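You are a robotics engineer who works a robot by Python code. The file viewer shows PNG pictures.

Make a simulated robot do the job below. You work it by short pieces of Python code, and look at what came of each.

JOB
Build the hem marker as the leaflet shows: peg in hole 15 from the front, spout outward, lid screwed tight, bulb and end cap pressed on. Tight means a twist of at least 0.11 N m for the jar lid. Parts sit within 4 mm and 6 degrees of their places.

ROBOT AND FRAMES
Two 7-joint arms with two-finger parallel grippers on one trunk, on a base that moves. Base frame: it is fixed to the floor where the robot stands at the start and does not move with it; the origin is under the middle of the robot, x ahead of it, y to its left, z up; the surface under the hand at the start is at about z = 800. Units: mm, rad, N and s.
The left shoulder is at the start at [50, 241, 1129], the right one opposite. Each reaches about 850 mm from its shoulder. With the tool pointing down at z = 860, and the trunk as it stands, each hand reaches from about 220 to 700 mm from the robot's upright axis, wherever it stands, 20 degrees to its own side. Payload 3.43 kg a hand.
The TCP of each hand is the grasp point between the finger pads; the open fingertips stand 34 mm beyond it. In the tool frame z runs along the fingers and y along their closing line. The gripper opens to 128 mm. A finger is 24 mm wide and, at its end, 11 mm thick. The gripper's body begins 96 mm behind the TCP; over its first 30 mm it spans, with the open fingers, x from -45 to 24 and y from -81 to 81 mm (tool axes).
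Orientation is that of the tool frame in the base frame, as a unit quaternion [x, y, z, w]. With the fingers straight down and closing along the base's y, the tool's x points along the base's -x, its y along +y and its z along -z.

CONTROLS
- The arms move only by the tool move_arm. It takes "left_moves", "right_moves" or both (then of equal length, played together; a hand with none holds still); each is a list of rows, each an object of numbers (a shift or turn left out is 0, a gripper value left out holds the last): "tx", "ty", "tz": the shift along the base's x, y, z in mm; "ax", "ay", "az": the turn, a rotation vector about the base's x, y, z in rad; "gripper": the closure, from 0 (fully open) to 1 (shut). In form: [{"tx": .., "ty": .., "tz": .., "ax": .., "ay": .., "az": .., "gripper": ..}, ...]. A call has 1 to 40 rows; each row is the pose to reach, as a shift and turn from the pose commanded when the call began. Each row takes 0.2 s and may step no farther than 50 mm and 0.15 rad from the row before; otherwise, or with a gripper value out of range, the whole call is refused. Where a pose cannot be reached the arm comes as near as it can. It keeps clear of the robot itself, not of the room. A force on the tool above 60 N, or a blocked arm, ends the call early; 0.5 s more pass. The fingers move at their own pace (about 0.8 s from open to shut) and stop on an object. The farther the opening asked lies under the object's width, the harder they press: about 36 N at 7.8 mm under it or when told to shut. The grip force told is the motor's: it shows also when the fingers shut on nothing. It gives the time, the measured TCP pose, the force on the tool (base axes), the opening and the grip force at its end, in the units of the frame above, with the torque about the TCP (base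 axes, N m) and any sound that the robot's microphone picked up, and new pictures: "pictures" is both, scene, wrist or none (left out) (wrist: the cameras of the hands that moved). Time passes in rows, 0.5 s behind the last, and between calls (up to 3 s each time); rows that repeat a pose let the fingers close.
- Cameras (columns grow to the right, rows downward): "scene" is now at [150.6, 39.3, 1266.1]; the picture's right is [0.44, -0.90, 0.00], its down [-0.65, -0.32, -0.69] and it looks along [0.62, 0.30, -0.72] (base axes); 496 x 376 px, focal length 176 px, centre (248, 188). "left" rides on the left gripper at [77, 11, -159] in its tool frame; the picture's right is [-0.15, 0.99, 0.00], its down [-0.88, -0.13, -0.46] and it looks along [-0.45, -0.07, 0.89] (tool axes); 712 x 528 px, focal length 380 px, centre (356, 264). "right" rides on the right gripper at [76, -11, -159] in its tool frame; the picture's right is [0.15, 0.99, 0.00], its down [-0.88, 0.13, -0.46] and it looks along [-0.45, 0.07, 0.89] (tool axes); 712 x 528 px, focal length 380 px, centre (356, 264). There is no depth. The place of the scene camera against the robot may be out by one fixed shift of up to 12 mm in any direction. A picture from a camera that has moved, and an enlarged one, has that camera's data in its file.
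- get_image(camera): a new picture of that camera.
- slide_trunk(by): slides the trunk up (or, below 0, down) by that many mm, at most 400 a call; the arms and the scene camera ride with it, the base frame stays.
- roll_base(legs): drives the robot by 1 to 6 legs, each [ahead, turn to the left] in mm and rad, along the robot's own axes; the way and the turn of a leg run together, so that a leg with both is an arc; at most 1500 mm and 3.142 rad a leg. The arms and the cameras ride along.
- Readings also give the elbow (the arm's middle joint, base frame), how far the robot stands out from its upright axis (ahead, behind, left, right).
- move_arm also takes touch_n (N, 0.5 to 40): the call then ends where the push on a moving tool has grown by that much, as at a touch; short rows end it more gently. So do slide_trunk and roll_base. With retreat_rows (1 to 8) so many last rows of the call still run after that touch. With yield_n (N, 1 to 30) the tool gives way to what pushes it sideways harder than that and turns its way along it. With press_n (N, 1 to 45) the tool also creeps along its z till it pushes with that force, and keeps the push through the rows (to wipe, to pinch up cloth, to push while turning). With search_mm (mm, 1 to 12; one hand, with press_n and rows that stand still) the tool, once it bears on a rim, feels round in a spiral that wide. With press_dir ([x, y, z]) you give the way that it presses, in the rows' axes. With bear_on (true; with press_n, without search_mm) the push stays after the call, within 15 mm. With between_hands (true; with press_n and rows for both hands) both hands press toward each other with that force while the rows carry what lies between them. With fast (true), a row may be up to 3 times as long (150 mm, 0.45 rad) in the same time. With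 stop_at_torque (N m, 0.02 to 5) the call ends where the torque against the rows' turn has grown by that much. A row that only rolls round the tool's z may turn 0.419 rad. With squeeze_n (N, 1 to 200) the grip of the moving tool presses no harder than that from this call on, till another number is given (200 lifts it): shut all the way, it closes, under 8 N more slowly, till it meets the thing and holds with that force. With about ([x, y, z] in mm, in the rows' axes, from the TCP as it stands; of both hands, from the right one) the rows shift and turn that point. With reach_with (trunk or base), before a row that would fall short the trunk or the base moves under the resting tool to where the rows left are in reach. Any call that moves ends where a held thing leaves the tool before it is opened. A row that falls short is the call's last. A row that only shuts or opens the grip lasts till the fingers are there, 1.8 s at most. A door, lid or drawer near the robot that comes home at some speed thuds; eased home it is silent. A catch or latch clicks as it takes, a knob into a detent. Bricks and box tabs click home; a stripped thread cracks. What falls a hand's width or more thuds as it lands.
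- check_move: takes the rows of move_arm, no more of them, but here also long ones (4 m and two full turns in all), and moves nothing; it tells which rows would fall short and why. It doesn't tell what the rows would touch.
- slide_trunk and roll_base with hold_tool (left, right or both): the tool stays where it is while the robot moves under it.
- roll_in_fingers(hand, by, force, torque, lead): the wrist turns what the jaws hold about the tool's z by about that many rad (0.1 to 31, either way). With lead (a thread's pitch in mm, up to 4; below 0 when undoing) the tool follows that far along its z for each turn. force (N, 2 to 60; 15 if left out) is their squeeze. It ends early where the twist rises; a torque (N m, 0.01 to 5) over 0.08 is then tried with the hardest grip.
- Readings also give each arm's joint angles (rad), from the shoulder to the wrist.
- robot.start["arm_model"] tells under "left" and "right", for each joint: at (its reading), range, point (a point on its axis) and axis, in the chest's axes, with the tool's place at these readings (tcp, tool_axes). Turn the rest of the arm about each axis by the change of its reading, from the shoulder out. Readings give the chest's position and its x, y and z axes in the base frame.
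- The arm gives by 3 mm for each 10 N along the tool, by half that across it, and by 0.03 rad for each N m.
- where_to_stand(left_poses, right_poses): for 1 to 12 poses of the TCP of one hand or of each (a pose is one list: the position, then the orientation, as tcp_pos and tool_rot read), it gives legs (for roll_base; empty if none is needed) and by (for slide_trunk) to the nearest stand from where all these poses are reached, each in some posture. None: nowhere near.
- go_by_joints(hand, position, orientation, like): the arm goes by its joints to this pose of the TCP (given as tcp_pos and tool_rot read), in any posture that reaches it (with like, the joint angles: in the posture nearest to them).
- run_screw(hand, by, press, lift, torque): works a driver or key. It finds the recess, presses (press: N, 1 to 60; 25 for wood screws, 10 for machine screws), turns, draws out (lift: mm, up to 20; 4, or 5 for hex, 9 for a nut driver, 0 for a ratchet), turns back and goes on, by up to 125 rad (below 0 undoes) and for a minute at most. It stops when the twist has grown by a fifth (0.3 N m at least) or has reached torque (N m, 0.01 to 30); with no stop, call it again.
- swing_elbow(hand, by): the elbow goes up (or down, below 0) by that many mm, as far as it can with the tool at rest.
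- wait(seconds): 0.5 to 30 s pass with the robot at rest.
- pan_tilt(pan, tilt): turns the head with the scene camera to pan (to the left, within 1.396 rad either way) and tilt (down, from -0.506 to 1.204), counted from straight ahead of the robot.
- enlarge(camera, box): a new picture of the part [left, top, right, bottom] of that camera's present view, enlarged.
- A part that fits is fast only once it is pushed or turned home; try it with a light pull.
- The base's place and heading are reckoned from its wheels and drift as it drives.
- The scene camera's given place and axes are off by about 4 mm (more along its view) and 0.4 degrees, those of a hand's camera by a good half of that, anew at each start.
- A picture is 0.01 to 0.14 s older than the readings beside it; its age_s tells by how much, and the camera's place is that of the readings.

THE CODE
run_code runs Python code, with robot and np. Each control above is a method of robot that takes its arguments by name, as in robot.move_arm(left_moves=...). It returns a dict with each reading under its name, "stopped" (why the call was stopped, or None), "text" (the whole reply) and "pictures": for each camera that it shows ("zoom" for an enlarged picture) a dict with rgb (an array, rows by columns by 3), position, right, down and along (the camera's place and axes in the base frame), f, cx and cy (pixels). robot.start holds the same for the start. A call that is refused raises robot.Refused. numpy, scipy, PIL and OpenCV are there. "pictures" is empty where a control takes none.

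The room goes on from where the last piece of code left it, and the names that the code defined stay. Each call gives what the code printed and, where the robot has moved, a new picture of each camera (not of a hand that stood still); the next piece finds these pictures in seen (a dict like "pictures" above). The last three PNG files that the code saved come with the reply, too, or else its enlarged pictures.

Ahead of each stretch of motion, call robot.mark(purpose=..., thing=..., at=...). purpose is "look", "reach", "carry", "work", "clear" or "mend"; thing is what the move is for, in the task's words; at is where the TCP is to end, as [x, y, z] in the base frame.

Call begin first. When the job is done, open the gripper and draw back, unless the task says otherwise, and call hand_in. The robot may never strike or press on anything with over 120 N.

Request:
begin()

```text
The code runs in /workdir/runs/start0.
t: 0.0
left_tcp_pos: [382.1, 380.1, 1098.9]
left_tool_rot: [0.0, 1.0, 0.0, 0.0]
left_ft_force: [0.6, -1.2, -0.1]
left_moment: [0.0, -0.01, 0.0]
left_opening: 127.9
left_grip_force: 0.1
left_joint angles: [-0.222, 2.152, 0.497, 1.78, 2.173, -1.653, 0.447]
left_elbow: [105.9, 494.2, 1300.6]
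right_tcp_pos: [437.1, -50.5, 1084.1]
right_tool_rot: [0.0, 1.0, 0.0, 0.0]
right_ft_force: [-0.5, -0.2, -1.3]
right_moment: [0.03, 0.0, 0.0]
right_opening: 128.1
right_grip_force: 0.1
right_joint angles: [1.799, 0.29, -1.26, 1.508, -1.36, 1.953, -1.847]
right_elbow: [340.7, -309.8, 1205.0]
trunk travel left (down, up): [-301.0, 100.0]
robot x, y, heading: [-0.3, -2.5, 0.003]
stands out: [483.0, 280.0, 568.0, 378.0]
chest position: [0.3, 0.0, 1129.9]
chest axes: [[1.0, 0.0, 0.0], [0.0, 1.0, 0.0], [0.0, 0.0, 1.0]]
head pan, tilt: [0.454, 0.805]
at 0 s; pictures: scene, right, left
```

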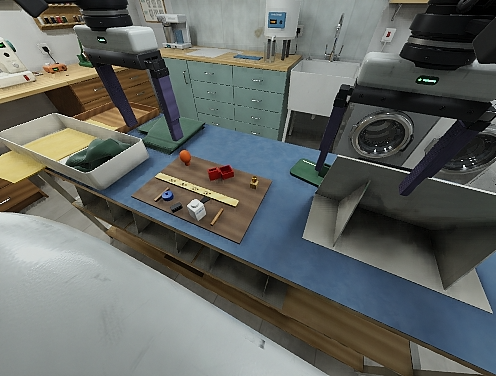

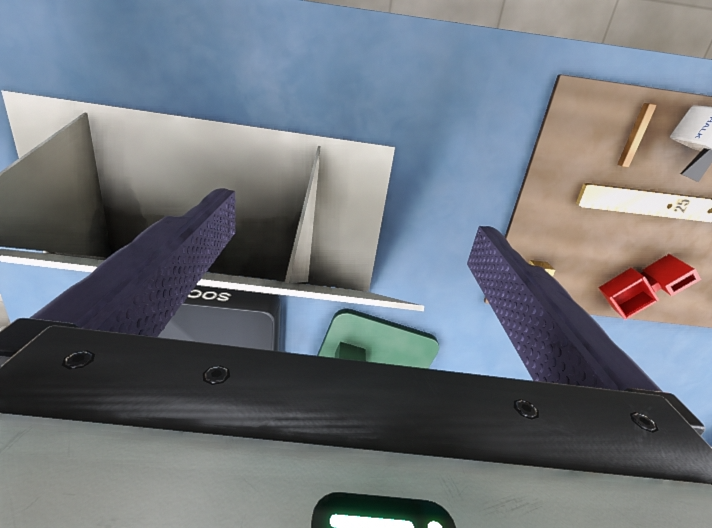

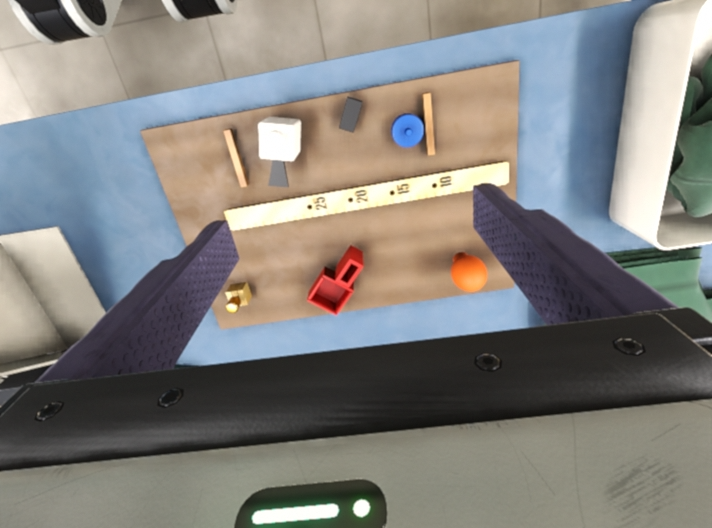

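```python
from PIL import Image
print(robot.start.keys())
for k,v in robot.start['pictures'].items():
    print(k, {a:b for a,b in v.items() if a!='rgb'})
print(robot.start['arm_model'])
r=robot.enlarge(camera='scene', box=[120,130,290,260])
r=robot.enlarge(camera='left', box=[200,70,530,330])
r=robot.enlarge(camera='scene', box=[270,120,496,320])
```

```text
dict_keys(['stopped', 'text', 't', 'left_tcp_pos', 'left_tool_rot', 'left_ft_force', 'left_moment', 'left_opening', 'left_grip_force', 'left_joint angles', 'left_elbow', 'right_tcp_pos', 'right_tool_rot', 'right_ft_force', 'right_moment', 'right_opening', 'right_grip_force', 'right_joint angles', 'right_elbow', 'trunk travel left (down, up)', 'robot x, y, heading', 'stands out', 'chest position', 'chest axes', 'head pan, tilt', 'pictures', 'arm_model'])
scene {'position': array([ 150.6,   39.3, 1266.1]), 'right': array([ 0.4384, -0.8988,  0.    ]), 'down': array([-0.6475, -0.3158, -0.6935]), 'along': array([ 0.6233,  0.304 , -0.7204]), 'f': 176.0, 'cx': 248.0, 'cy': 188.0, 'age_s': 0.045}
right {'position': array([ 360.5,  -62.7, 1241.9]), 'right': array([-1.453e-01,  9.893e-01,  2.000e-04]), 'down': array([0.8812, 0.1293, 0.4548]), 'along': array([ 0.4499,  0.0662, -0.8906]), 'f': 380.2, 'cx': 356.0, 'cy': 264.0, 'age_s': 0.024}
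left {'position': array([ 304.9,  392.4, 1257.6]), 'right': array([ 0.1443,  0.9895, -0.0017]), 'down': array([ 0.8815, -0.1278,  0.4544]), 'along': array([ 0.4494, -0.067 , -0.8908]), 'f': 380.2, 'cx': 356.0, 'cy': 264.0, 'age_s': 0.031}
{'left': {'at': [-0.22078, 2.15147, 0.49759, 1.78024, 2.17293, -1.65195, 0.44611], 'range': [[-1.15192, 2.96706], [-0.40143, 2.56563], [-2.56563, 2.56563], [0.03491, 2.51327], [-2.86234, 2.86234], [-2.00713, 2.00713], [-3.00197, 3.00197]], 'point': [[50.0, 176.7, 0.0], [50.0, 241.1, 0.0], [61.2, 318.9, 49.8], [106.2, 495.1, 169.9], [198.8, 469.1, 189.0], [382.2, 381.4, 205.6], [382.2, 381.4, 150.6]], 'axis': [[0.0, -1.0, 0.0], [0.9757, 0.0, -0.2191], [-0.1202, -0.8361, -0.5353], [0.3048, 0.4821, -0.8214], [-0.8992, 0.43, -0.0813], [-0.4314, -0.9022, -0.0001], [-0.0002, 0.0, 1.0]], 'slides': [False, False, False, False, False, False, False], 'tcp': [382.2, 381.4, -30.4], 'tool_axes': [[-1.0, 0.0, -0.0002], [0.0, 1.0, 0.0], [0.0002, 0.0, -1.0]]}, 'right': {'at': [1.79961, 0.28885, -1.2596, 1.50796, -1.35961, 1.95267, -1.84673], 'range': [[-1.15192, 2.96706], [-0.40143, 2.56563], [-2.56563, 2.56563], [0.03491, 2.51327], [-2.86234, 2.86234], [-2.00713, 2.00713], [-3.00197, 3.00197]], 'point': [[50.0, -176.8, 0.0], [50.0, -241.2, 0.0], [136.8, -267.6, 20.2], [343.3, -311.2, 74.6], [386.0, -232.3, 114.3], [437.6, -50.2, 190.3], [437.6, -50.2, 135.3]], 'axis': [[0.0, -1.0, 0.0], [0.2269, 0.0, -0.9739], [0.9336, -0.2849, 0.2175], [-0.301, -0.2935, 0.9073], [0.2529, 0.8928, 0.3727], [-0.9622, 0.2725, 0.0], [0.0, 0.0, -1.0]], 'slides': [False, False, False, False, False, False, False], 'tcp': [437.5, -50.2, -45.7], 'tool_axes': [[-1.0, 0.0001, 0.0], [0.0001, 1.0, 0.0], [0.0, 0.0, -1.0]]}}
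at 0 s; pictures: 002_zoom.png, 003_zoom.png, 004_zoom.png
```

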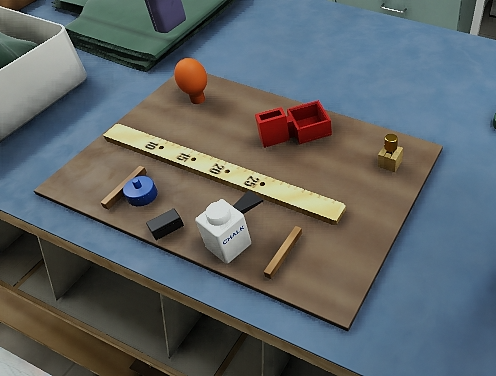

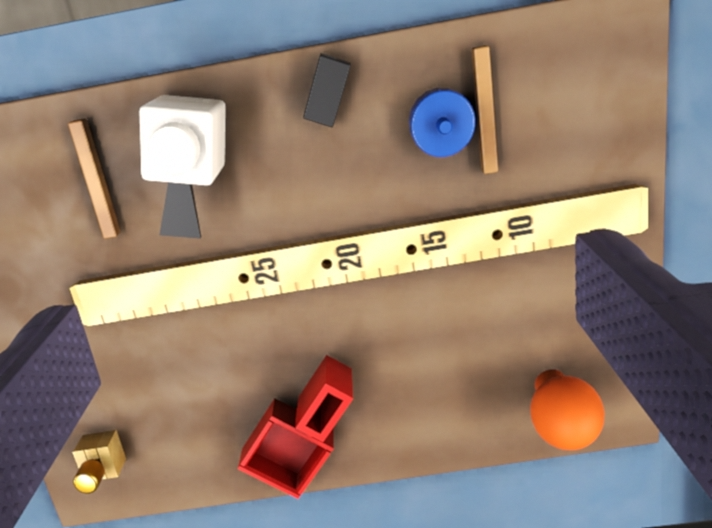

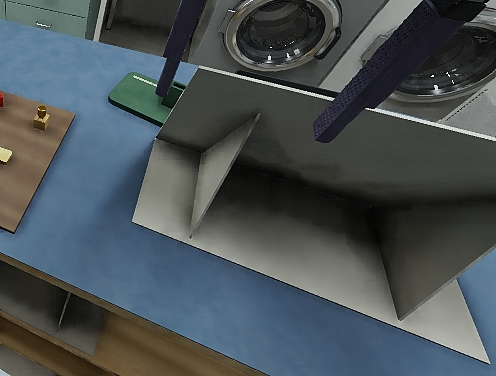

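```python
import cv2
from scipy.spatial.transform import Rotation as Rot
P0=robot.start['pictures']
def ray(p,u,v):
    d=np.array(p['along'])+np.array(p['right'])*(u-p['cx'])/p['f']+np.array(p['down'])*(v-p['cy'])/p['f']
    return np.array(p['position'],float), d/np.linalg.norm(d)
def onz(p,u,v,z):
    o,d=ray(p,u,v); return o+d*(z-o[2])/d[2]
def proj(p,X):
    d=np.array(X,float)-p['position']
    return np.array([p['cx']+p['f']*(d@p['right'])/(d@p['along']), p['cy']+p['f']*(d@p['down'])/(d@p['along'])])
def tri(*obs):
    A=np.zeros((3,3));b=np.zeros(3);R=[]
    for p,u,v in obs:
        o,d=ray(p,u,v);M=np.eye(3)-np.outer(d,d);A+=M;b+=M@o;R.append((M,o))
    X=np.linalg.solve(A,b)
    return X.round(1),[round(float(np.linalg.norm(M@(X-o))),1) for M,o in R]
np.set_printoptions(precision=3,suppress=True)
S,L,Rr=P0['scene'],P0['left'],P0['right']
print('board corner', tri((S,240,243),(L,141,130),(Rr,559,74)))
print('board corner', tri((S,132,196),(L,519,61)))
print('board corner', tri((S,271,180),(L,221,329)))
print('stand corner', tri((S,302,237),(Rr,395,147)))
print('stand top corner', tri((S,337,154),(Rr,424,308)))
print('green', onz(Rr,345,308,810), onz(Rr,440,340,810), onz(S,290,173,810))
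r=robot.enlarge(camera='right', box=[150,240,470,400])
r=robot.enlarge(camera='scene', box=[0,0,248,188])
r=robot.enlarge(camera='scene', box=[248,0,496,188])
```

```text
board corner (array([334.6, 148.1, 818.2]), [10.6, 5.8, 9.1])
board corner (array([323.4, 550.3, 832.3]), [3.7, 3.7])
board corner (array([589.8, 164.3, 838.1]), [1.4, 1.4])
stand corner (array([432.9,   0.3, 811.8]), [10.3, 10.3])
stand top corner (array([ 480. ,    1.5, 1060.9]), [8.9, 8.9])
green [647.112 -35.62  810.   ] [681.299 105.07  810.   ] [690.712 119.602 810.   ]
at 0 s; pictures: 005_zoom.png, 006_zoom.png, 007_zoom.png
```

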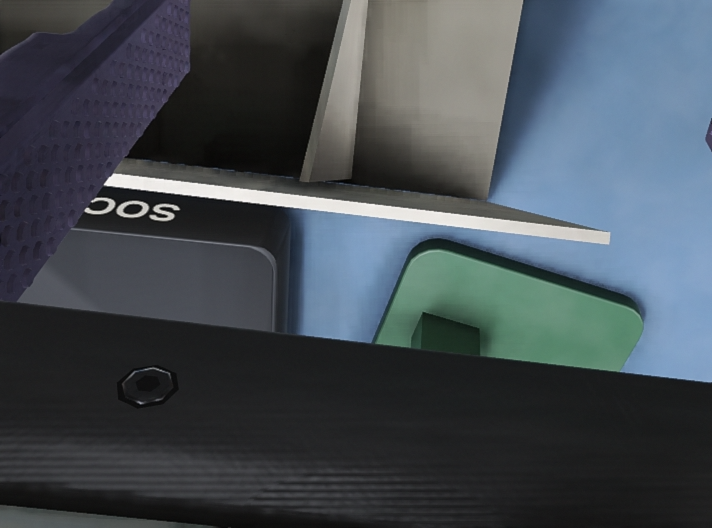

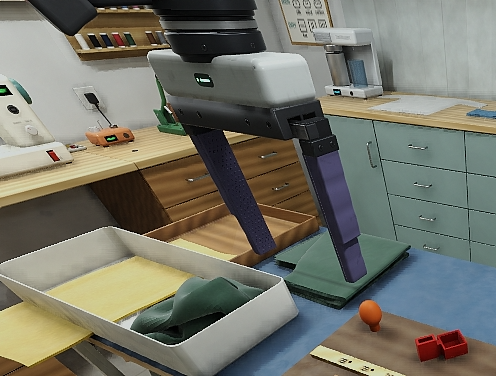

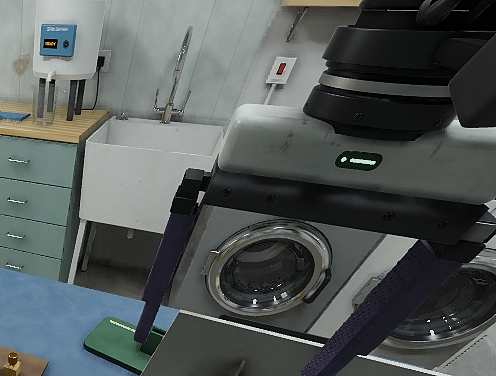

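```python
def save(p,name,scale=1):
    im=Image.fromarray(np.asarray(p['rgb']).astype(np.uint8))
    if scale!=1: im=im.resize((int(im.width*scale),int(im.height*scale)),Image.LANCZOS)
    im.save(name)
r=robot.enlarge(camera='scene', box=[120,0,200,60]); save(r['pictures']['zoom'],'poster.png')
robot.mark(purpose='look',thing='leaflet',at=robot.start['right_tcp_pos'])
r=robot.pan_tilt(pan=-0.75,tilt=0.6); S_right=r['pictures']['scene']; save(S_right,'a.png',2)
print(r['text'])
```

```text
t: 1.8
left_tcp_pos: [382.1, 380.1, 1098.9]
left_tool_rot: [0.0, 1.0, 0.0, 0.0]
left_ft_force: [-0.3, 0.0, 0.6]
left_moment: [0.03, 0.01, 0.0]
left_opening: 127.9
left_grip_force: 0.1
left_joint angles: [-0.222, 2.152, 0.497, 1.78, 2.173, -1.653, 0.447]
left_elbow: [105.9, 494.2, 1300.6]
right_tcp_pos: [437.1, -50.5, 1084.1]
right_tool_rot: [0.0, 1.0, 0.0, 0.0]
right_ft_force: [0.1, 0.7, 0.0]
right_moment: [-0.01, 0.01, -0.01]
right_opening: 128.1
right_grip_force: 0.1
right_joint angles: [1.799, 0.29, -1.26, 1.508, -1.36, 1.953, -1.847]
right_elbow: [340.7, -309.8, 1205.0]
trunk travel left (down, up): [-301.0, 100.0]
robot x, y, heading: [-0.3, -2.5, 0.003]
stands out: [483.0, 280.0, 568.0, 378.0]
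chest position: [0.3, 0.0, 1129.9]
chest axes: [[1.0, 0.0, 0.0], [0.0, 1.0, 0.0], [0.0, 0.0, 1.0]]
head pan, tilt: [-0.75, 0.6]
at 2 s; pictures: scene, poster.png, a.png
```

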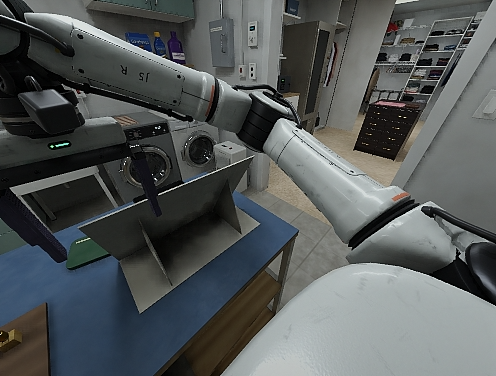

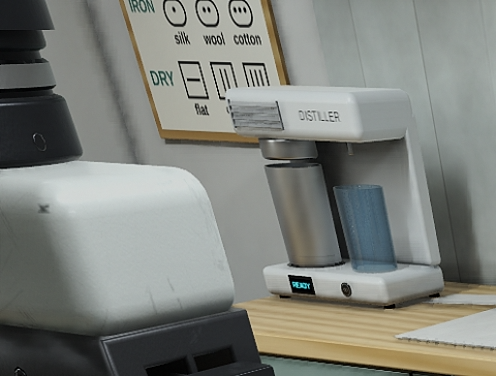

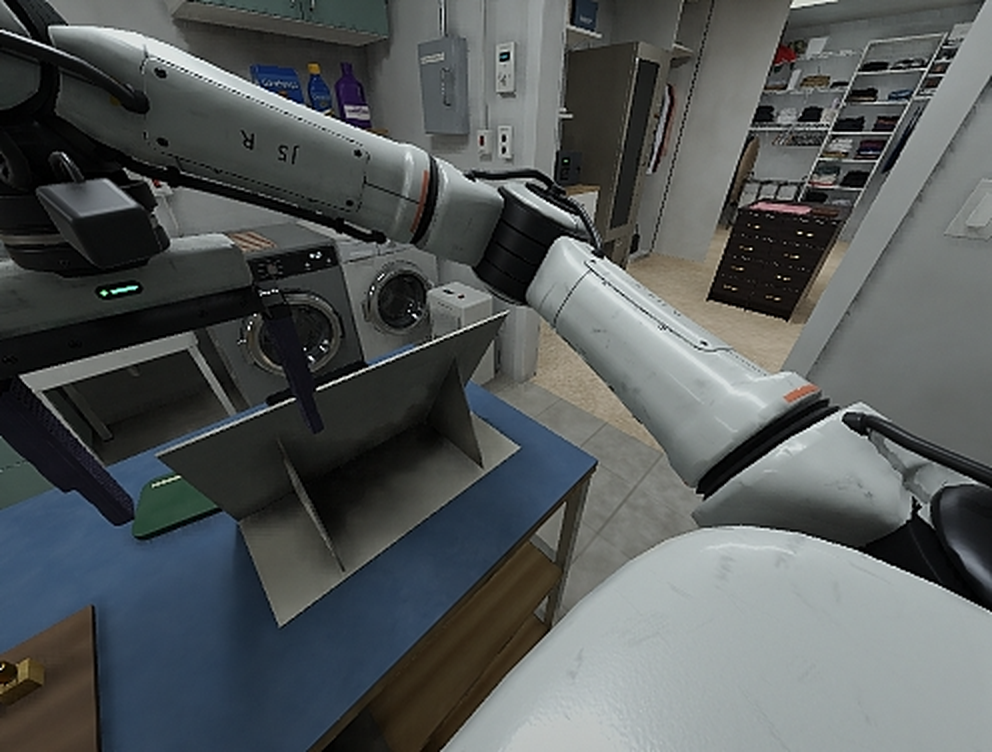

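```python
SR=S_right
print({a:b for a,b in SR.items() if a!='rgb'})
print('stand base corner', tri((S,302,237),(Rr,395,147),(SR,140,313.5)))
print('stand base corner2', tri((Rr,1,90),(SR,260,223.5)))
print('stand top corner', tri((S,337,154),(Rr,424,308),(SR,78,228)))
for nm,(u,v) in dict(tablecorner=(299,231),tedge=(236,192),far=(0,255),far2=(100,212),near=(160,372)).items():
    print(nm,onz(SR,u,v,815))
print('top corner right',onz(SR,254,156,1040))
for nm,(u,v) in dict(doorL=(265,190),box=(246,193),wash=(160,200),doorR=(335,225)).items():
    print(nm,onz(SR,u,v,0))
for nm,(u,v) in dict(f1=(283,143),f2=(320,151),f3=(210,125)).items():
    print(nm,onz(S,u,v,815),onz(S,u,v,0))
r=robot.enlarge(camera='scene', box=[40,190,160,280])
```

```text
{'position': array([ 142.6,  -67.7, 1285.4]), 'right': array([-0.683, -0.731,  0.   ]), 'down': array([-0.413,  0.386, -0.825]), 'along': array([ 0.603, -0.563, -0.565]), 'f': 176.0, 'cx': 248.0, 'cy': 188.0, 'age_s': 0.048}
stand base corner (array([432.6,  -0.9, 818.3]), [11.0, 10.2, 4.3])
stand base corner2 (array([ 425.2, -388.2,  849.6]), [1.4, 1.4])
stand top corner (array([ 478.6,    0.4, 1064.8]), [8.9, 9.4, 3.8])
tablecorner [ 329.228 -485.258  815.   ]
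tedge [ 658.197 -474.104  815.   ]
far [895.649 260.549 815.   ]
far2 [920.429   4.521 815.   ]
near [311.447   0.058 815.   ]
top corner right [ 529.549 -456.682 1040.   ]
doorL [ 1333.369 -1475.54      0.   ]
box [ 1450.469 -1255.272     0.   ]
wash [2037.349 -422.216    0.   ]
doorR [  453.509 -1535.178     0.   ]
f1 [878.258 210.414 815.   ] [2192.913  519.564    0.   ]
f2 [887.587  41.419 815.   ] [2219.097   45.247    0.   ]
f3 [877.106 623.146 815.   ] [2189.68  1677.977    0.   ]
at 2 s; pictures: 011_zoom.png
```

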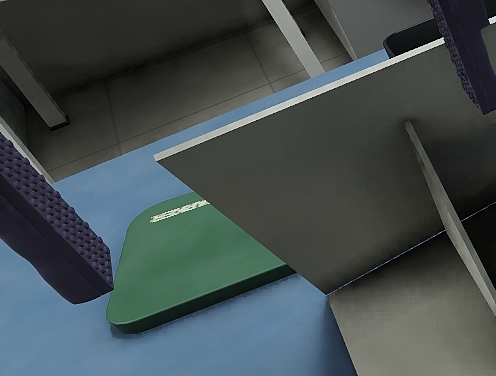

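```python
Z={}
def zoom(cam,u,v,w,name=None):
    asp=376/496 if cam=='scene' else 528/712
    W,H=(496,376) if cam=='scene' else (712,528)
    h=w*asp
    l=min(max(u-w/2,0),W-w); t=min(max(v-h/2,0),H-h)
    r=robot.enlarge(camera=cam,box=[int(round(l)),int(round(t)),int(round(l+w)),int(round(t+h))])
    p=r['pictures']['zoom']
    if name: Z[name]=p
    return p
def sheet(ps,name,cols=2):
    ims=[np.asarray(p['rgb']).astype(np.uint8) for p in ps]
    h=max(i.shape[0] for i in ims); w=max(i.shape[1] for i in ims)
    rows=(len(ims)+cols-1)//cols
    o=np.zeros((rows*h,cols*w,3),np.uint8)
    for k,i in enumerate(ims):
        o[(k//cols)*h:(k//cols)*h+i.shape[0],(k%cols)*w:(k%cols)*w+i.shape[1]]=i
    Image.fromarray(o).save(name)
a=[zoom('left',238,297,89,'L0peg'),zoom('left',336,280,118,'L0car'),zoom('left',280,152,118,'L0jar'),zoom('left',385,122,118,'L0lid')]
sheet(a,'a.png')
b=[zoom('left',468,272,89,'L0bulb'),zoom('left',270,212,118,'L0ruleT'),zoom('left',370,197,118,'L0ruleM'),zoom('left',465,180,118,'L0ruleB')]
sheet(b,'b.png')
print({k:v for k,v in a[0].items() if k!='rgb'}, a[0]['rgb'].shape, a[1]['rgb'].shape)
```

```text
{'position': array([ 304.9,  392.3, 1257.6]), 'right': array([ 0.144,  0.99 , -0.002]), 'down': array([ 0.881, -0.128,  0.454]), 'along': array([ 0.449, -0.067, -0.891]), 'f': 3041.6, 'cx': 1300.0, 'cy': 0.0, 'age_s': 0.034} (528, 712, 3) (528, 712, 3)
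at 2 s; pictures: a.png, b.png
```

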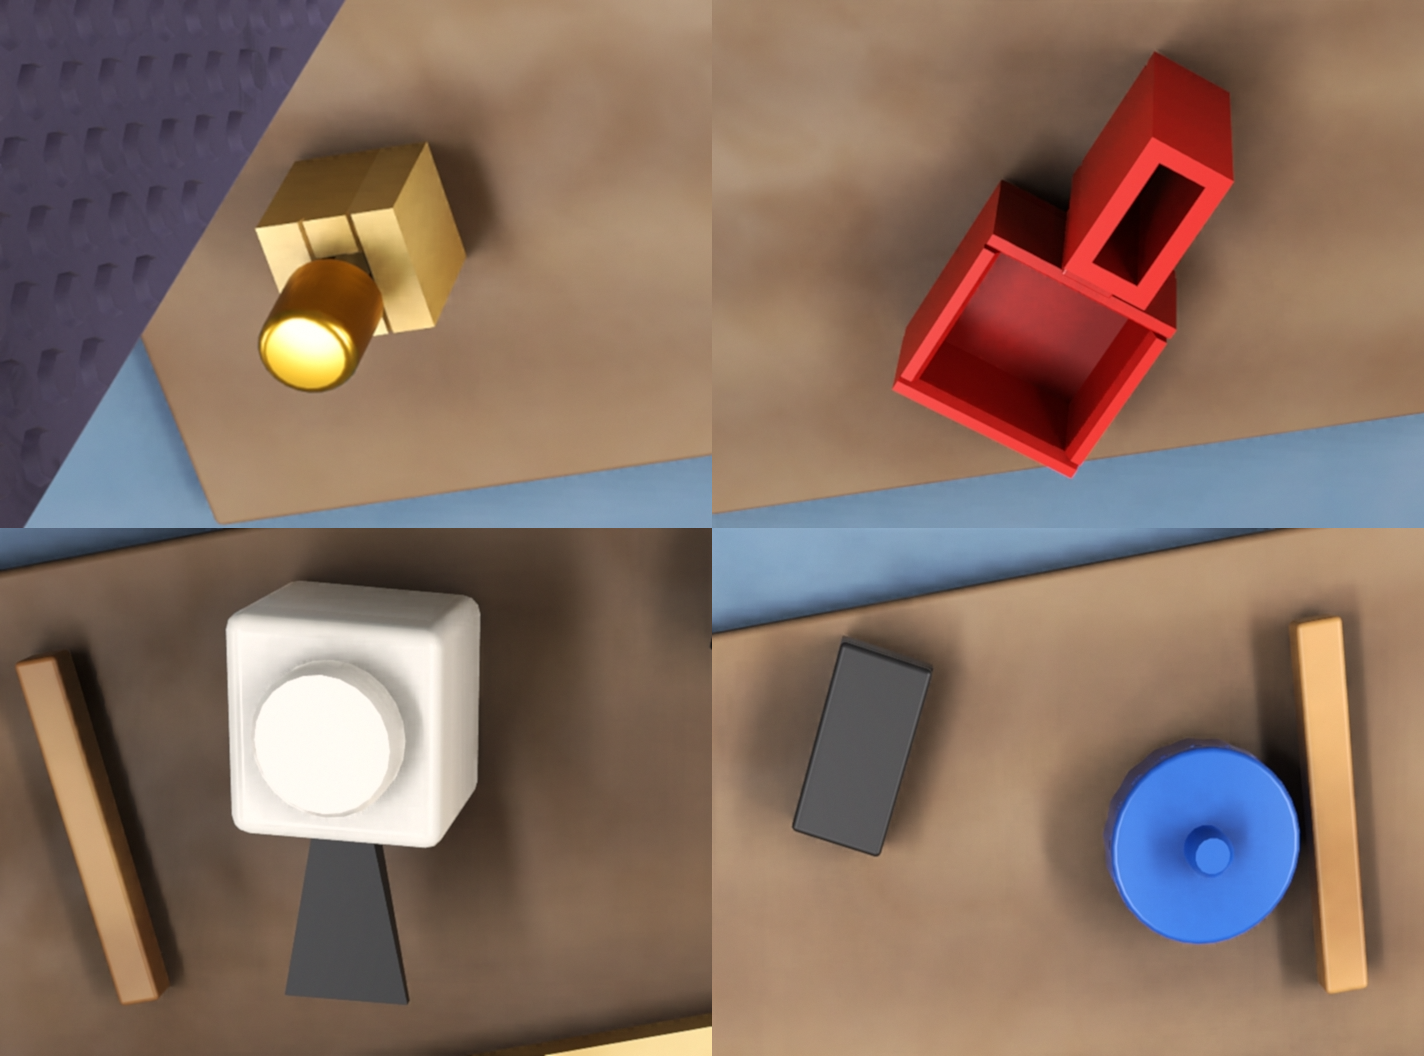

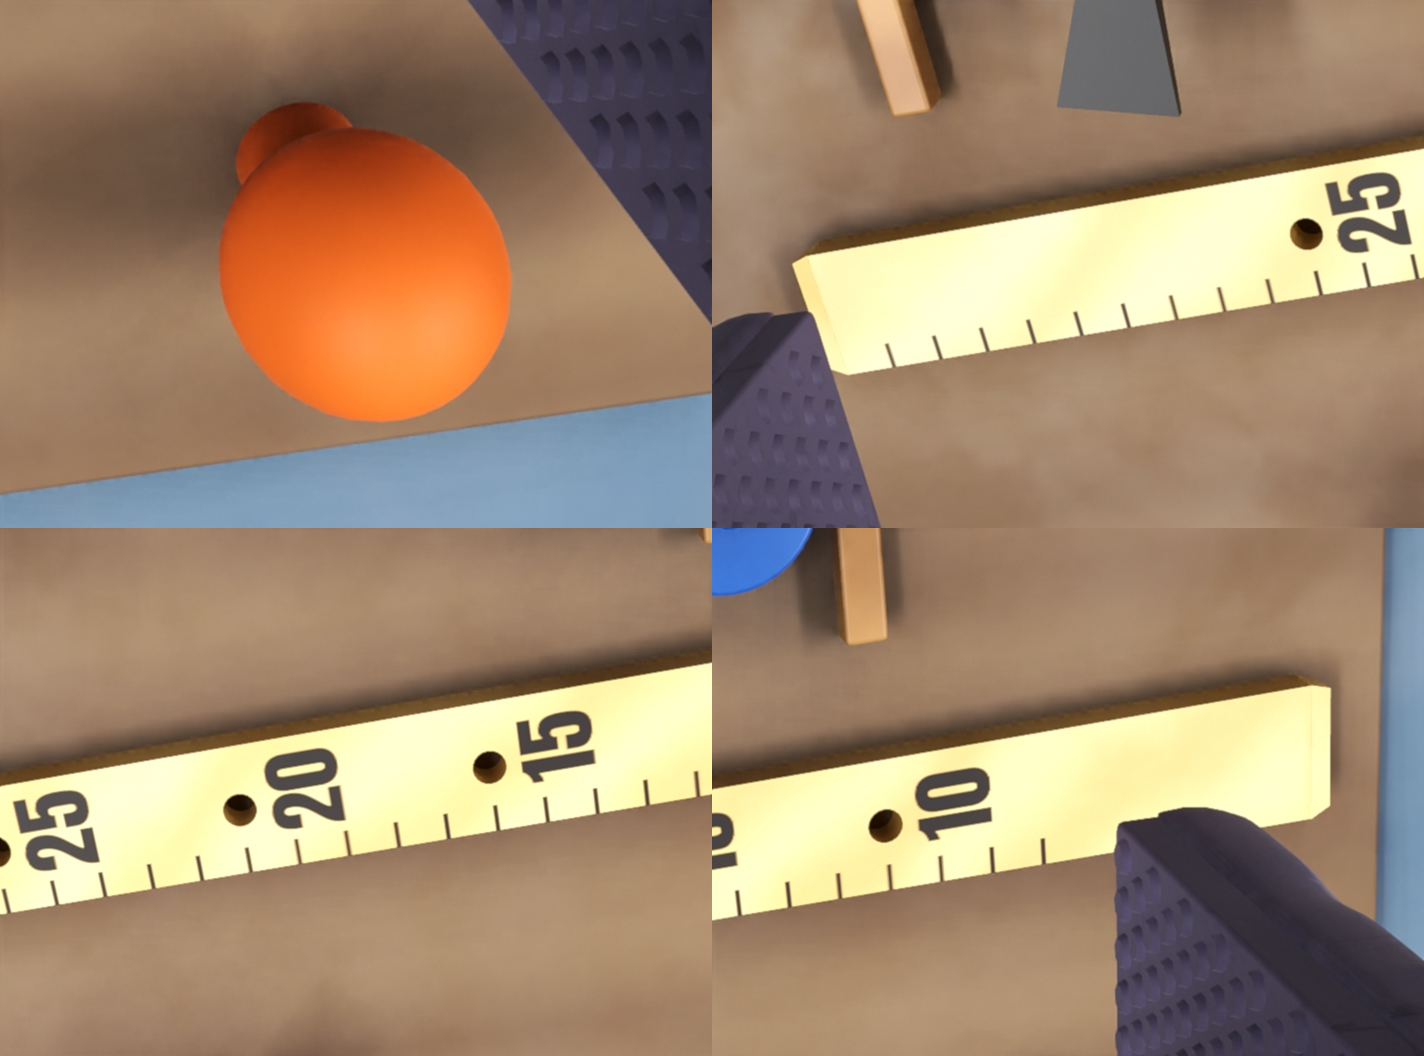

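```python
from scipy.spatial.transform import Slerp
from scipy.optimize import least_squares
AM=robot.start['arm_model']
last=dict(robot.start)
DOWN=Rot.from_quat([0,1,0,0])
def Rz(d): return Rot.from_euler('z',d,degrees=True)
def Ry(d): return Rot.from_euler('y',d,degrees=True)
def Rx(d): return Rot.from_euler('x',d,degrees=True)
def V(*a): return np.array(a,float)
def meas(h): return np.array(last[h+'_tcp_pos'],float),Rot.from_quat(last[h+'_tool_rot'])
cmd={h:meas(h) for h in ('left','right')}
def fk(h,q,chest=None,axes=None):
    m=AM[h]; R=np.eye(3); t=np.zeros(3); pts=[]
    for i in range(7):
        a=np.array(m['axis'][i]); a=a/np.linalg.norm(a); p=np.array(m['point'][i])
        pts.append(R@p+t)
        th=q[i]-m['at'][i]; K=np.array([[0,-a[2],a[1]],[a[2],0,-a[0]],[-a[1],a[0],0]])
        Ri=np.eye(3)+np.sin(th)*K+(1-np.cos(th))*K@K
        t=R@(p-Ri@p)+t; R=R@Ri
    C=np.array(last['chest position'] if chest is None else chest,float)
    A=np.array(last['chest axes'] if axes is None else axes,float).T
    return A@(R@np.array(m['tcp'])+t)+C, A@R@np.array(m['tool_axes']).T, (A@np.array(pts).T).T+C
def row(p0,R0,p,R,g=None):
    d=np.array(p,float)-p0; w=(R*R0.inv()).as_rotvec()
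    o=dict(tx=float(d[0]),ty=float(d[1]),tz=float(d[2]),ax=float(w[0]),ay=float(w[1]),az=float(w[2]))
    if g is not None: o['gripper']=float(np.clip(g,0,1))
    return o
def show(r,hs=('left','right')):
    print('t',r.get('t'),'stopped',r.get('stopped'))
    for h in hs:
        print(h,r[h+'_tcp_pos'],r[h+'_tool_rot'],'F',r[h+'_ft_force'],'M',r[h+'_moment'],'open',r[h+'_opening'],'grip',r[h+'_grip_force'],'q',r[h+'_joint angles'],'elb',r[h+'_elbow'])
    print('chest',r.get('chest position'),'base',r.get('robot x, y, heading'))
    known=('t:','left_','right_','trunk travel','robot x','stands out','chest ','head pan')
    for l in r['text'].split('\n'):
        if not l.startswith(known): print('>>',l)
print(onz(L,60,40,100),onz(L,200,20,100))
p0,R0=cmd['right']
W=[(V(480,-110,1130),Rz(-60)*DOWN),(V(540,-150,1140),Rz(-120)*DOWN),(V(580,-170,1135),Rz(-175)*DOWN),(V(520,-190,1150),Ry(18)*Rz(-175)*DOWN)]
r=robot.check_move(right_moves=[row(p0,R0,p,R) for p,R in W]); print(r['text'])
```

```text
[ 122.545 -369.936  100.   ] [132.957   9.397 100.   ]
right hand would fall short: row 4 (row 4: joint 3, 6 at its end (1 is at the shoulder); short by 6.0 mm and 0.035 rad; the last pose is in reach with the trunk moved by 100.0 mm; with reach_with the robot looks for a place from which the rows are in reach)
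at 2 s; pictures: scene
```

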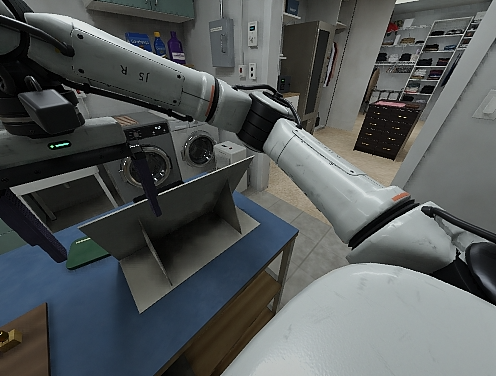

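```python
def dense(start,W,blend=40):
    # polyline in pose space, corners rounded
    K=[start]+[(np.array(w[0],float),w[1]) for w in W]
    seg=[max(np.linalg.norm(b[0]-a[0]),(b[1]*a[1].inv()).magnitude()*330,1e-6) for a,b in zip(K[:-1],K[1:])]
    s=np.concatenate([[0],np.cumsum(seg)]); sl=Slerp(s,Rot.concatenate([k[1] for k in K])); P=np.array([k[0] for k in K])
    def lin(x):
        x=float(np.clip(x,0,s[-1])); return np.array([np.interp(x,s,P[:,i]) for i in range(3)]),sl(x)
    def mix(a,b,t): return a[0]*(1-t)+b[0]*t, Rot.from_rotvec((b[1]*a[1].inv()).as_rotvec()*t)*a[1]
    def f(x):
        for i in range(1,len(K)-1):
            b=min(blend,seg[i-1]*0.5,seg[i]*0.5)
            if b>0 and abs(x-s[i])<b:
                t=(x-s[i]+b)/(2*b); A,B,C=lin(s[i]-b),lin(s[i]),lin(s[i]+b)
                return mix(mix(A,B,t),mix(B,C,t),t)
        return lin(x)
    return f,s
def ease(n):
    w=np.ones(n)
    if n>=3: w[0]=w[-1]=0.5
    if n>=7: w[0]=w[-1]=0.35; w[1]=w[-2]=0.75
    return np.cumsum(w)/w.sum(), w.sum()
def nrows(Ls,step):
    n=1
    while Ls/ease(n)[1]>step: n+=1
    return n
def G(mm): return float(np.clip(1-mm/128.,0,1))
gcmd={'left':0.,'right':0.}
def plan(h,W,step=45,blend=40,n=None,g=None,gspan=(0,1),hold=0):
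    f,s=dense(cmd[h],W,blend); n=n or nrows(s[-1],step)
    e=ease(n)[0]; out=[]
    for x in e:
        p,R=f(x*s[-1]); gg=None
        if g is not None and x>=gspan[0]: gg=g
        out.append((p,R,gg))
    return out+[out[-1]]*hold
def upd(r):
    for k,v in r.items():
        if k!='pictures': last[k]=v
    return r
def run(plans,quiet=False,**kw):
    n=len(next(iter(plans.values()))); r=None
    for a in range(0,n,40):
        args={h+'_moves':[row(*cmd[h],*x) for x in pl[a:a+40]] for h,pl in plans.items()}
        r=upd(robot.move_arm(**args,**kw))
        for h,pl in plans.items():
            e=pl[a:a+40][-1]; m=meas(h)
            if r['stopped'] or 'press_n' in kw or 'yield_n' in kw or np.linalg.norm(m[0]-e[0])>8 or (m[1]*e[1].inv()).magnitude()>0.04: cmd[h]=m
            else: cmd[h]=(e[0].copy(),e[1])
        if r['stopped']: break
    if not quiet: show(r,tuple(plans))
    return r
def go(h,W,step=45,blend=40,g=None,gspan=(0,1),hold=0,n=None,**kw):
    return run({h:plan(h,W,step,blend,n,g,gspan,hold)},**kw)
def chk(h,W):
    r=robot.check_move(**{h+'_moves':[row(*cmd[h],w[0],w[1]) for w in W]}); print(r['text']); return r
def sync():
    for h in cmd: cmd[h]=meas(h)
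robot.mark(purpose='look',thing='leaflet',at=[630,-150,1160])
r=upd(robot.slide_trunk(by=100)); sync(); show(r)
W=[(V(560,-100,1180),Rz(-90)*DOWN),(V(630,-150,1160),Rz(-178)*DOWN)]
chk('right',W+[(V(550,-190,1165),Ry(20)*Rz(-178)*DOWN)])
```

```text
t 3.6 stopped None
left [382.2, 380.6, 1198.6] [0.0, 1.0, 0.0, 0.0] F [-0.1, -0.1, -0.3] M [0.02, 0.02, -0.01] open 127.9 grip 0.0 q [-0.22, 2.15, 0.496, 1.782, 2.173, -1.651, 0.447] elb [104.6, 494.8, 1398.3]
right [438.4, -50.6, 1183.0] [0.0, 1.0, 0.0, 0.0] F [-0.5, -0.1, -0.2] M [-0.01, 0.02, 0.04] open 128.1 grip 0.0 q [1.798, 0.29, -1.26, 1.51, -1.361, 1.951, -1.847] elb [342.6, -314.0, 1303.8]
chest [1.0, -0.4, 1229.6] base [-0.3, -2.5, 0.003]
every row is in reach
at 4 s; pictures: scene, right, left
```

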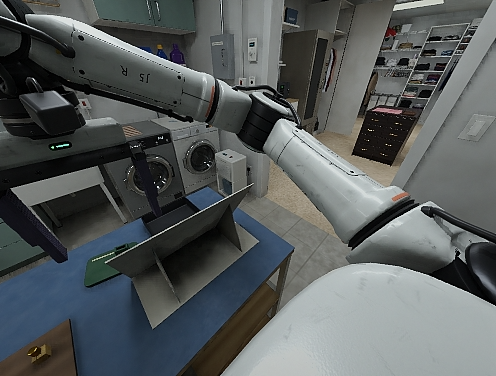

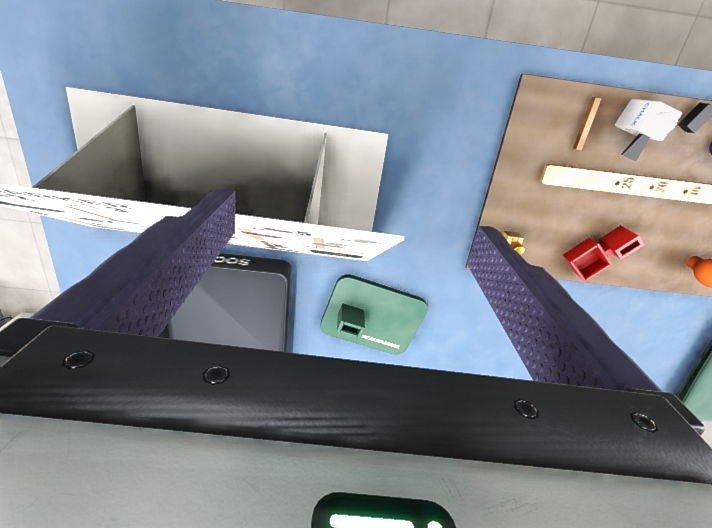

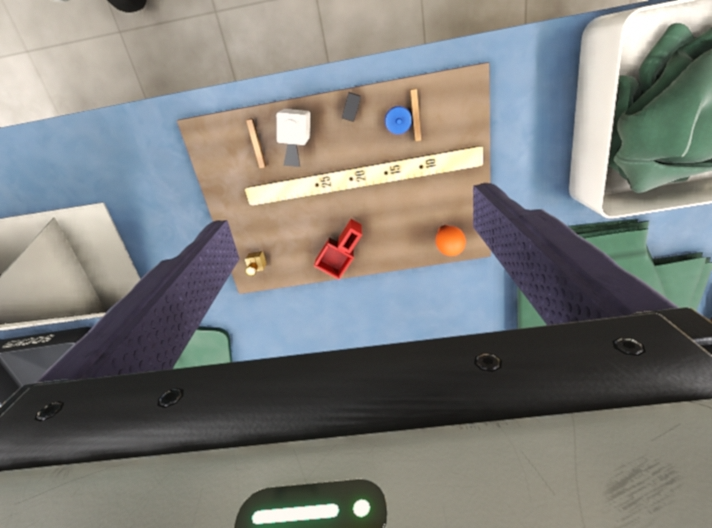

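```python
P1=dict(seen)
a=[zoom('right',374,314,130,'R1foot'),zoom('right',604,254,118,'R1car'),zoom('right',653,128,118,'R1jar'),zoom('right',600,180,130,'R1ruleT')]
sheet(a,'a.png')
zoom('right',660,188,104,'R1ruleM')
b=[zoom('left',255,263,89,'L1peg'),zoom('left',338,250,89,'L1car'),zoom('left',293,138,89,'L1jar'),zoom('left',380,113,89,'L1lid'),zoom('left',450,241,89,'L1bulb'),zoom('left',290,188,118,'L1ruleT'),zoom('left',370,175,118,'L1ruleM'),zoom('left',440,163,118,'L1ruleB')]
print('top corner',tri((Rr,424,308),(P1['right'],405,237)))
print('bottom corner',onz(P1['right'],366,261,830))
```

```text
top corner (array([ 471.3,   -6.8, 1064.4]), [1.4, 1.4])
bottom corner [611.307  -8.723 830.   ]
at 4 s; pictures: a.png
```

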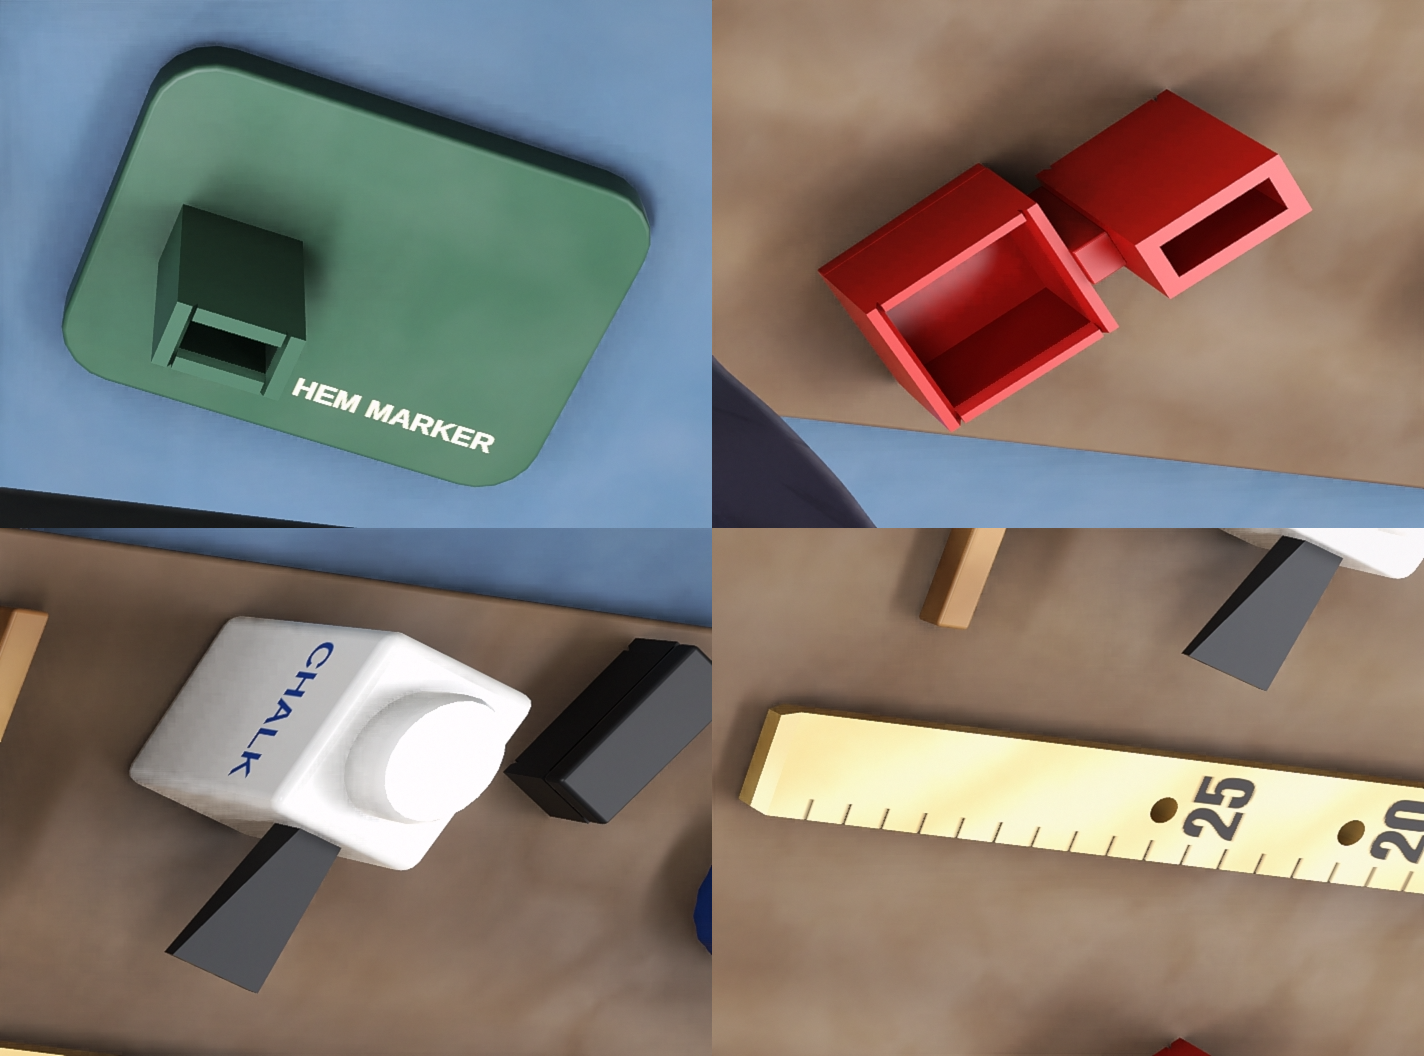

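```python
W=[(V(585,-170,1165),Ry(11)*Rz(-8)*DOWN)]
r=chk('right',W)
if 'every row' in r['text']:
    robot.mark(purpose='look',thing='leaflet',at=W[-1][0].tolist())
    r=go('right',W,pictures='wrist')
    P2=r['pictures']
```

```text
every row is in reach
t 5.1 stopped None
right [586.5, -170.1, 1167.4] [0.067, 0.993, -0.003, -0.096] F [0.2, 0.4, -1.0] M [-0.05, -0.02, 0.03] open 128.1 grip 0.1 q [1.88, 0.035, -1.735, 0.307, -1.265, 2.002, -2.71] elb [349.0, -230.1, 1319.4]
chest [0.1, -0.4, 1228.9] base [-0.3, -2.5, 0.003]
>> right joints allow a turn about the tool's z of: [5.76, -0.349]
at 5 s; pictures: scene, right
```

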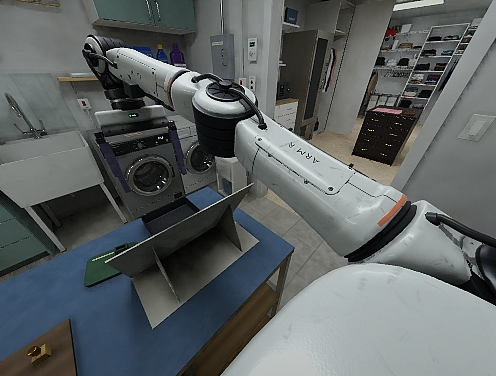

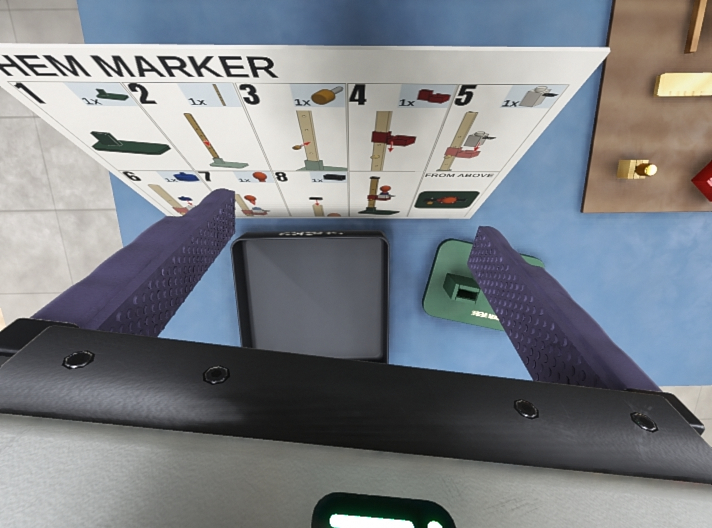

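```python
P2=dict(seen); pr=P2['right']
TR,_=tri((Rr,424,308),(P1['right'],405,237),(pr,610,48)); BR,_2=tri((P1['right'],366,261),(pr,470,219)); print(TR,_,BR,_2)
zs=[]
for v in (100,150,190):
    for u in (70,170,270,370,470,540):
        zs.append(zoom('right',u,v,130))
def ortho(ps,O,ex,ey,w,h,s):
    X,Y=np.meshgrid(np.arange(int(w*s))/s,np.arange(int(h*s))/s)
    Pw=np.array(O)+X[...,None]*np.array(ex)+Y[...,None]*np.array(ey)
    acc=np.zeros(X.shape+(3,)); ww=np.zeros(X.shape)
    for p in ps:
        d=Pw-p['position']; z=d@p['along']; u=p['cx']+p['f']*(d@p['right'])/z-0.5; v=p['cy']+p['f']*(d@p['down'])/z-0.5
        H,Wd=p['rgb'].shape[:2]
        wt=np.clip(np.minimum(np.minimum(u,Wd-1-u),np.minimum(v,H-1-v)),0,None)
        im=cv2.remap(np.asarray(p['rgb']).astype(np.uint8),u.astype(np.float32),v.astype(np.float32),cv2.INTER_CUBIC)
        acc+=im*wt[...,None]; ww+=wt
    return (acc/np.maximum(ww,1e-6)[...,None]).astype(np.uint8)
ey=(BR-TR)/np.linalg.norm(BR-TR); ex=V(0,1,0)
im=ortho(zs,TR-ex*420,ex,ey,425,290,6)
Image.fromarray(im).resize((1530,1044),Image.LANCZOS).save('a.png')
Image.fromarray(im[150:950,1000:2550]).save('b.png')
Image.fromarray(im[900:1740,1000:2550]).save('c.png')
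zoom('right',470,287,104,'R2foot'); zoom('right',638,170,89,'R2peg'); zoom('right',670,84,80,'R2ruleT');
```

```text
[ 470.8   -7.1 1065.4] [1.4, 1.4, 0.1] [623.2  -5.8 806.6] [0.7, 0.7]
at 5 s; pictures: a.png, b.png, c.png
```

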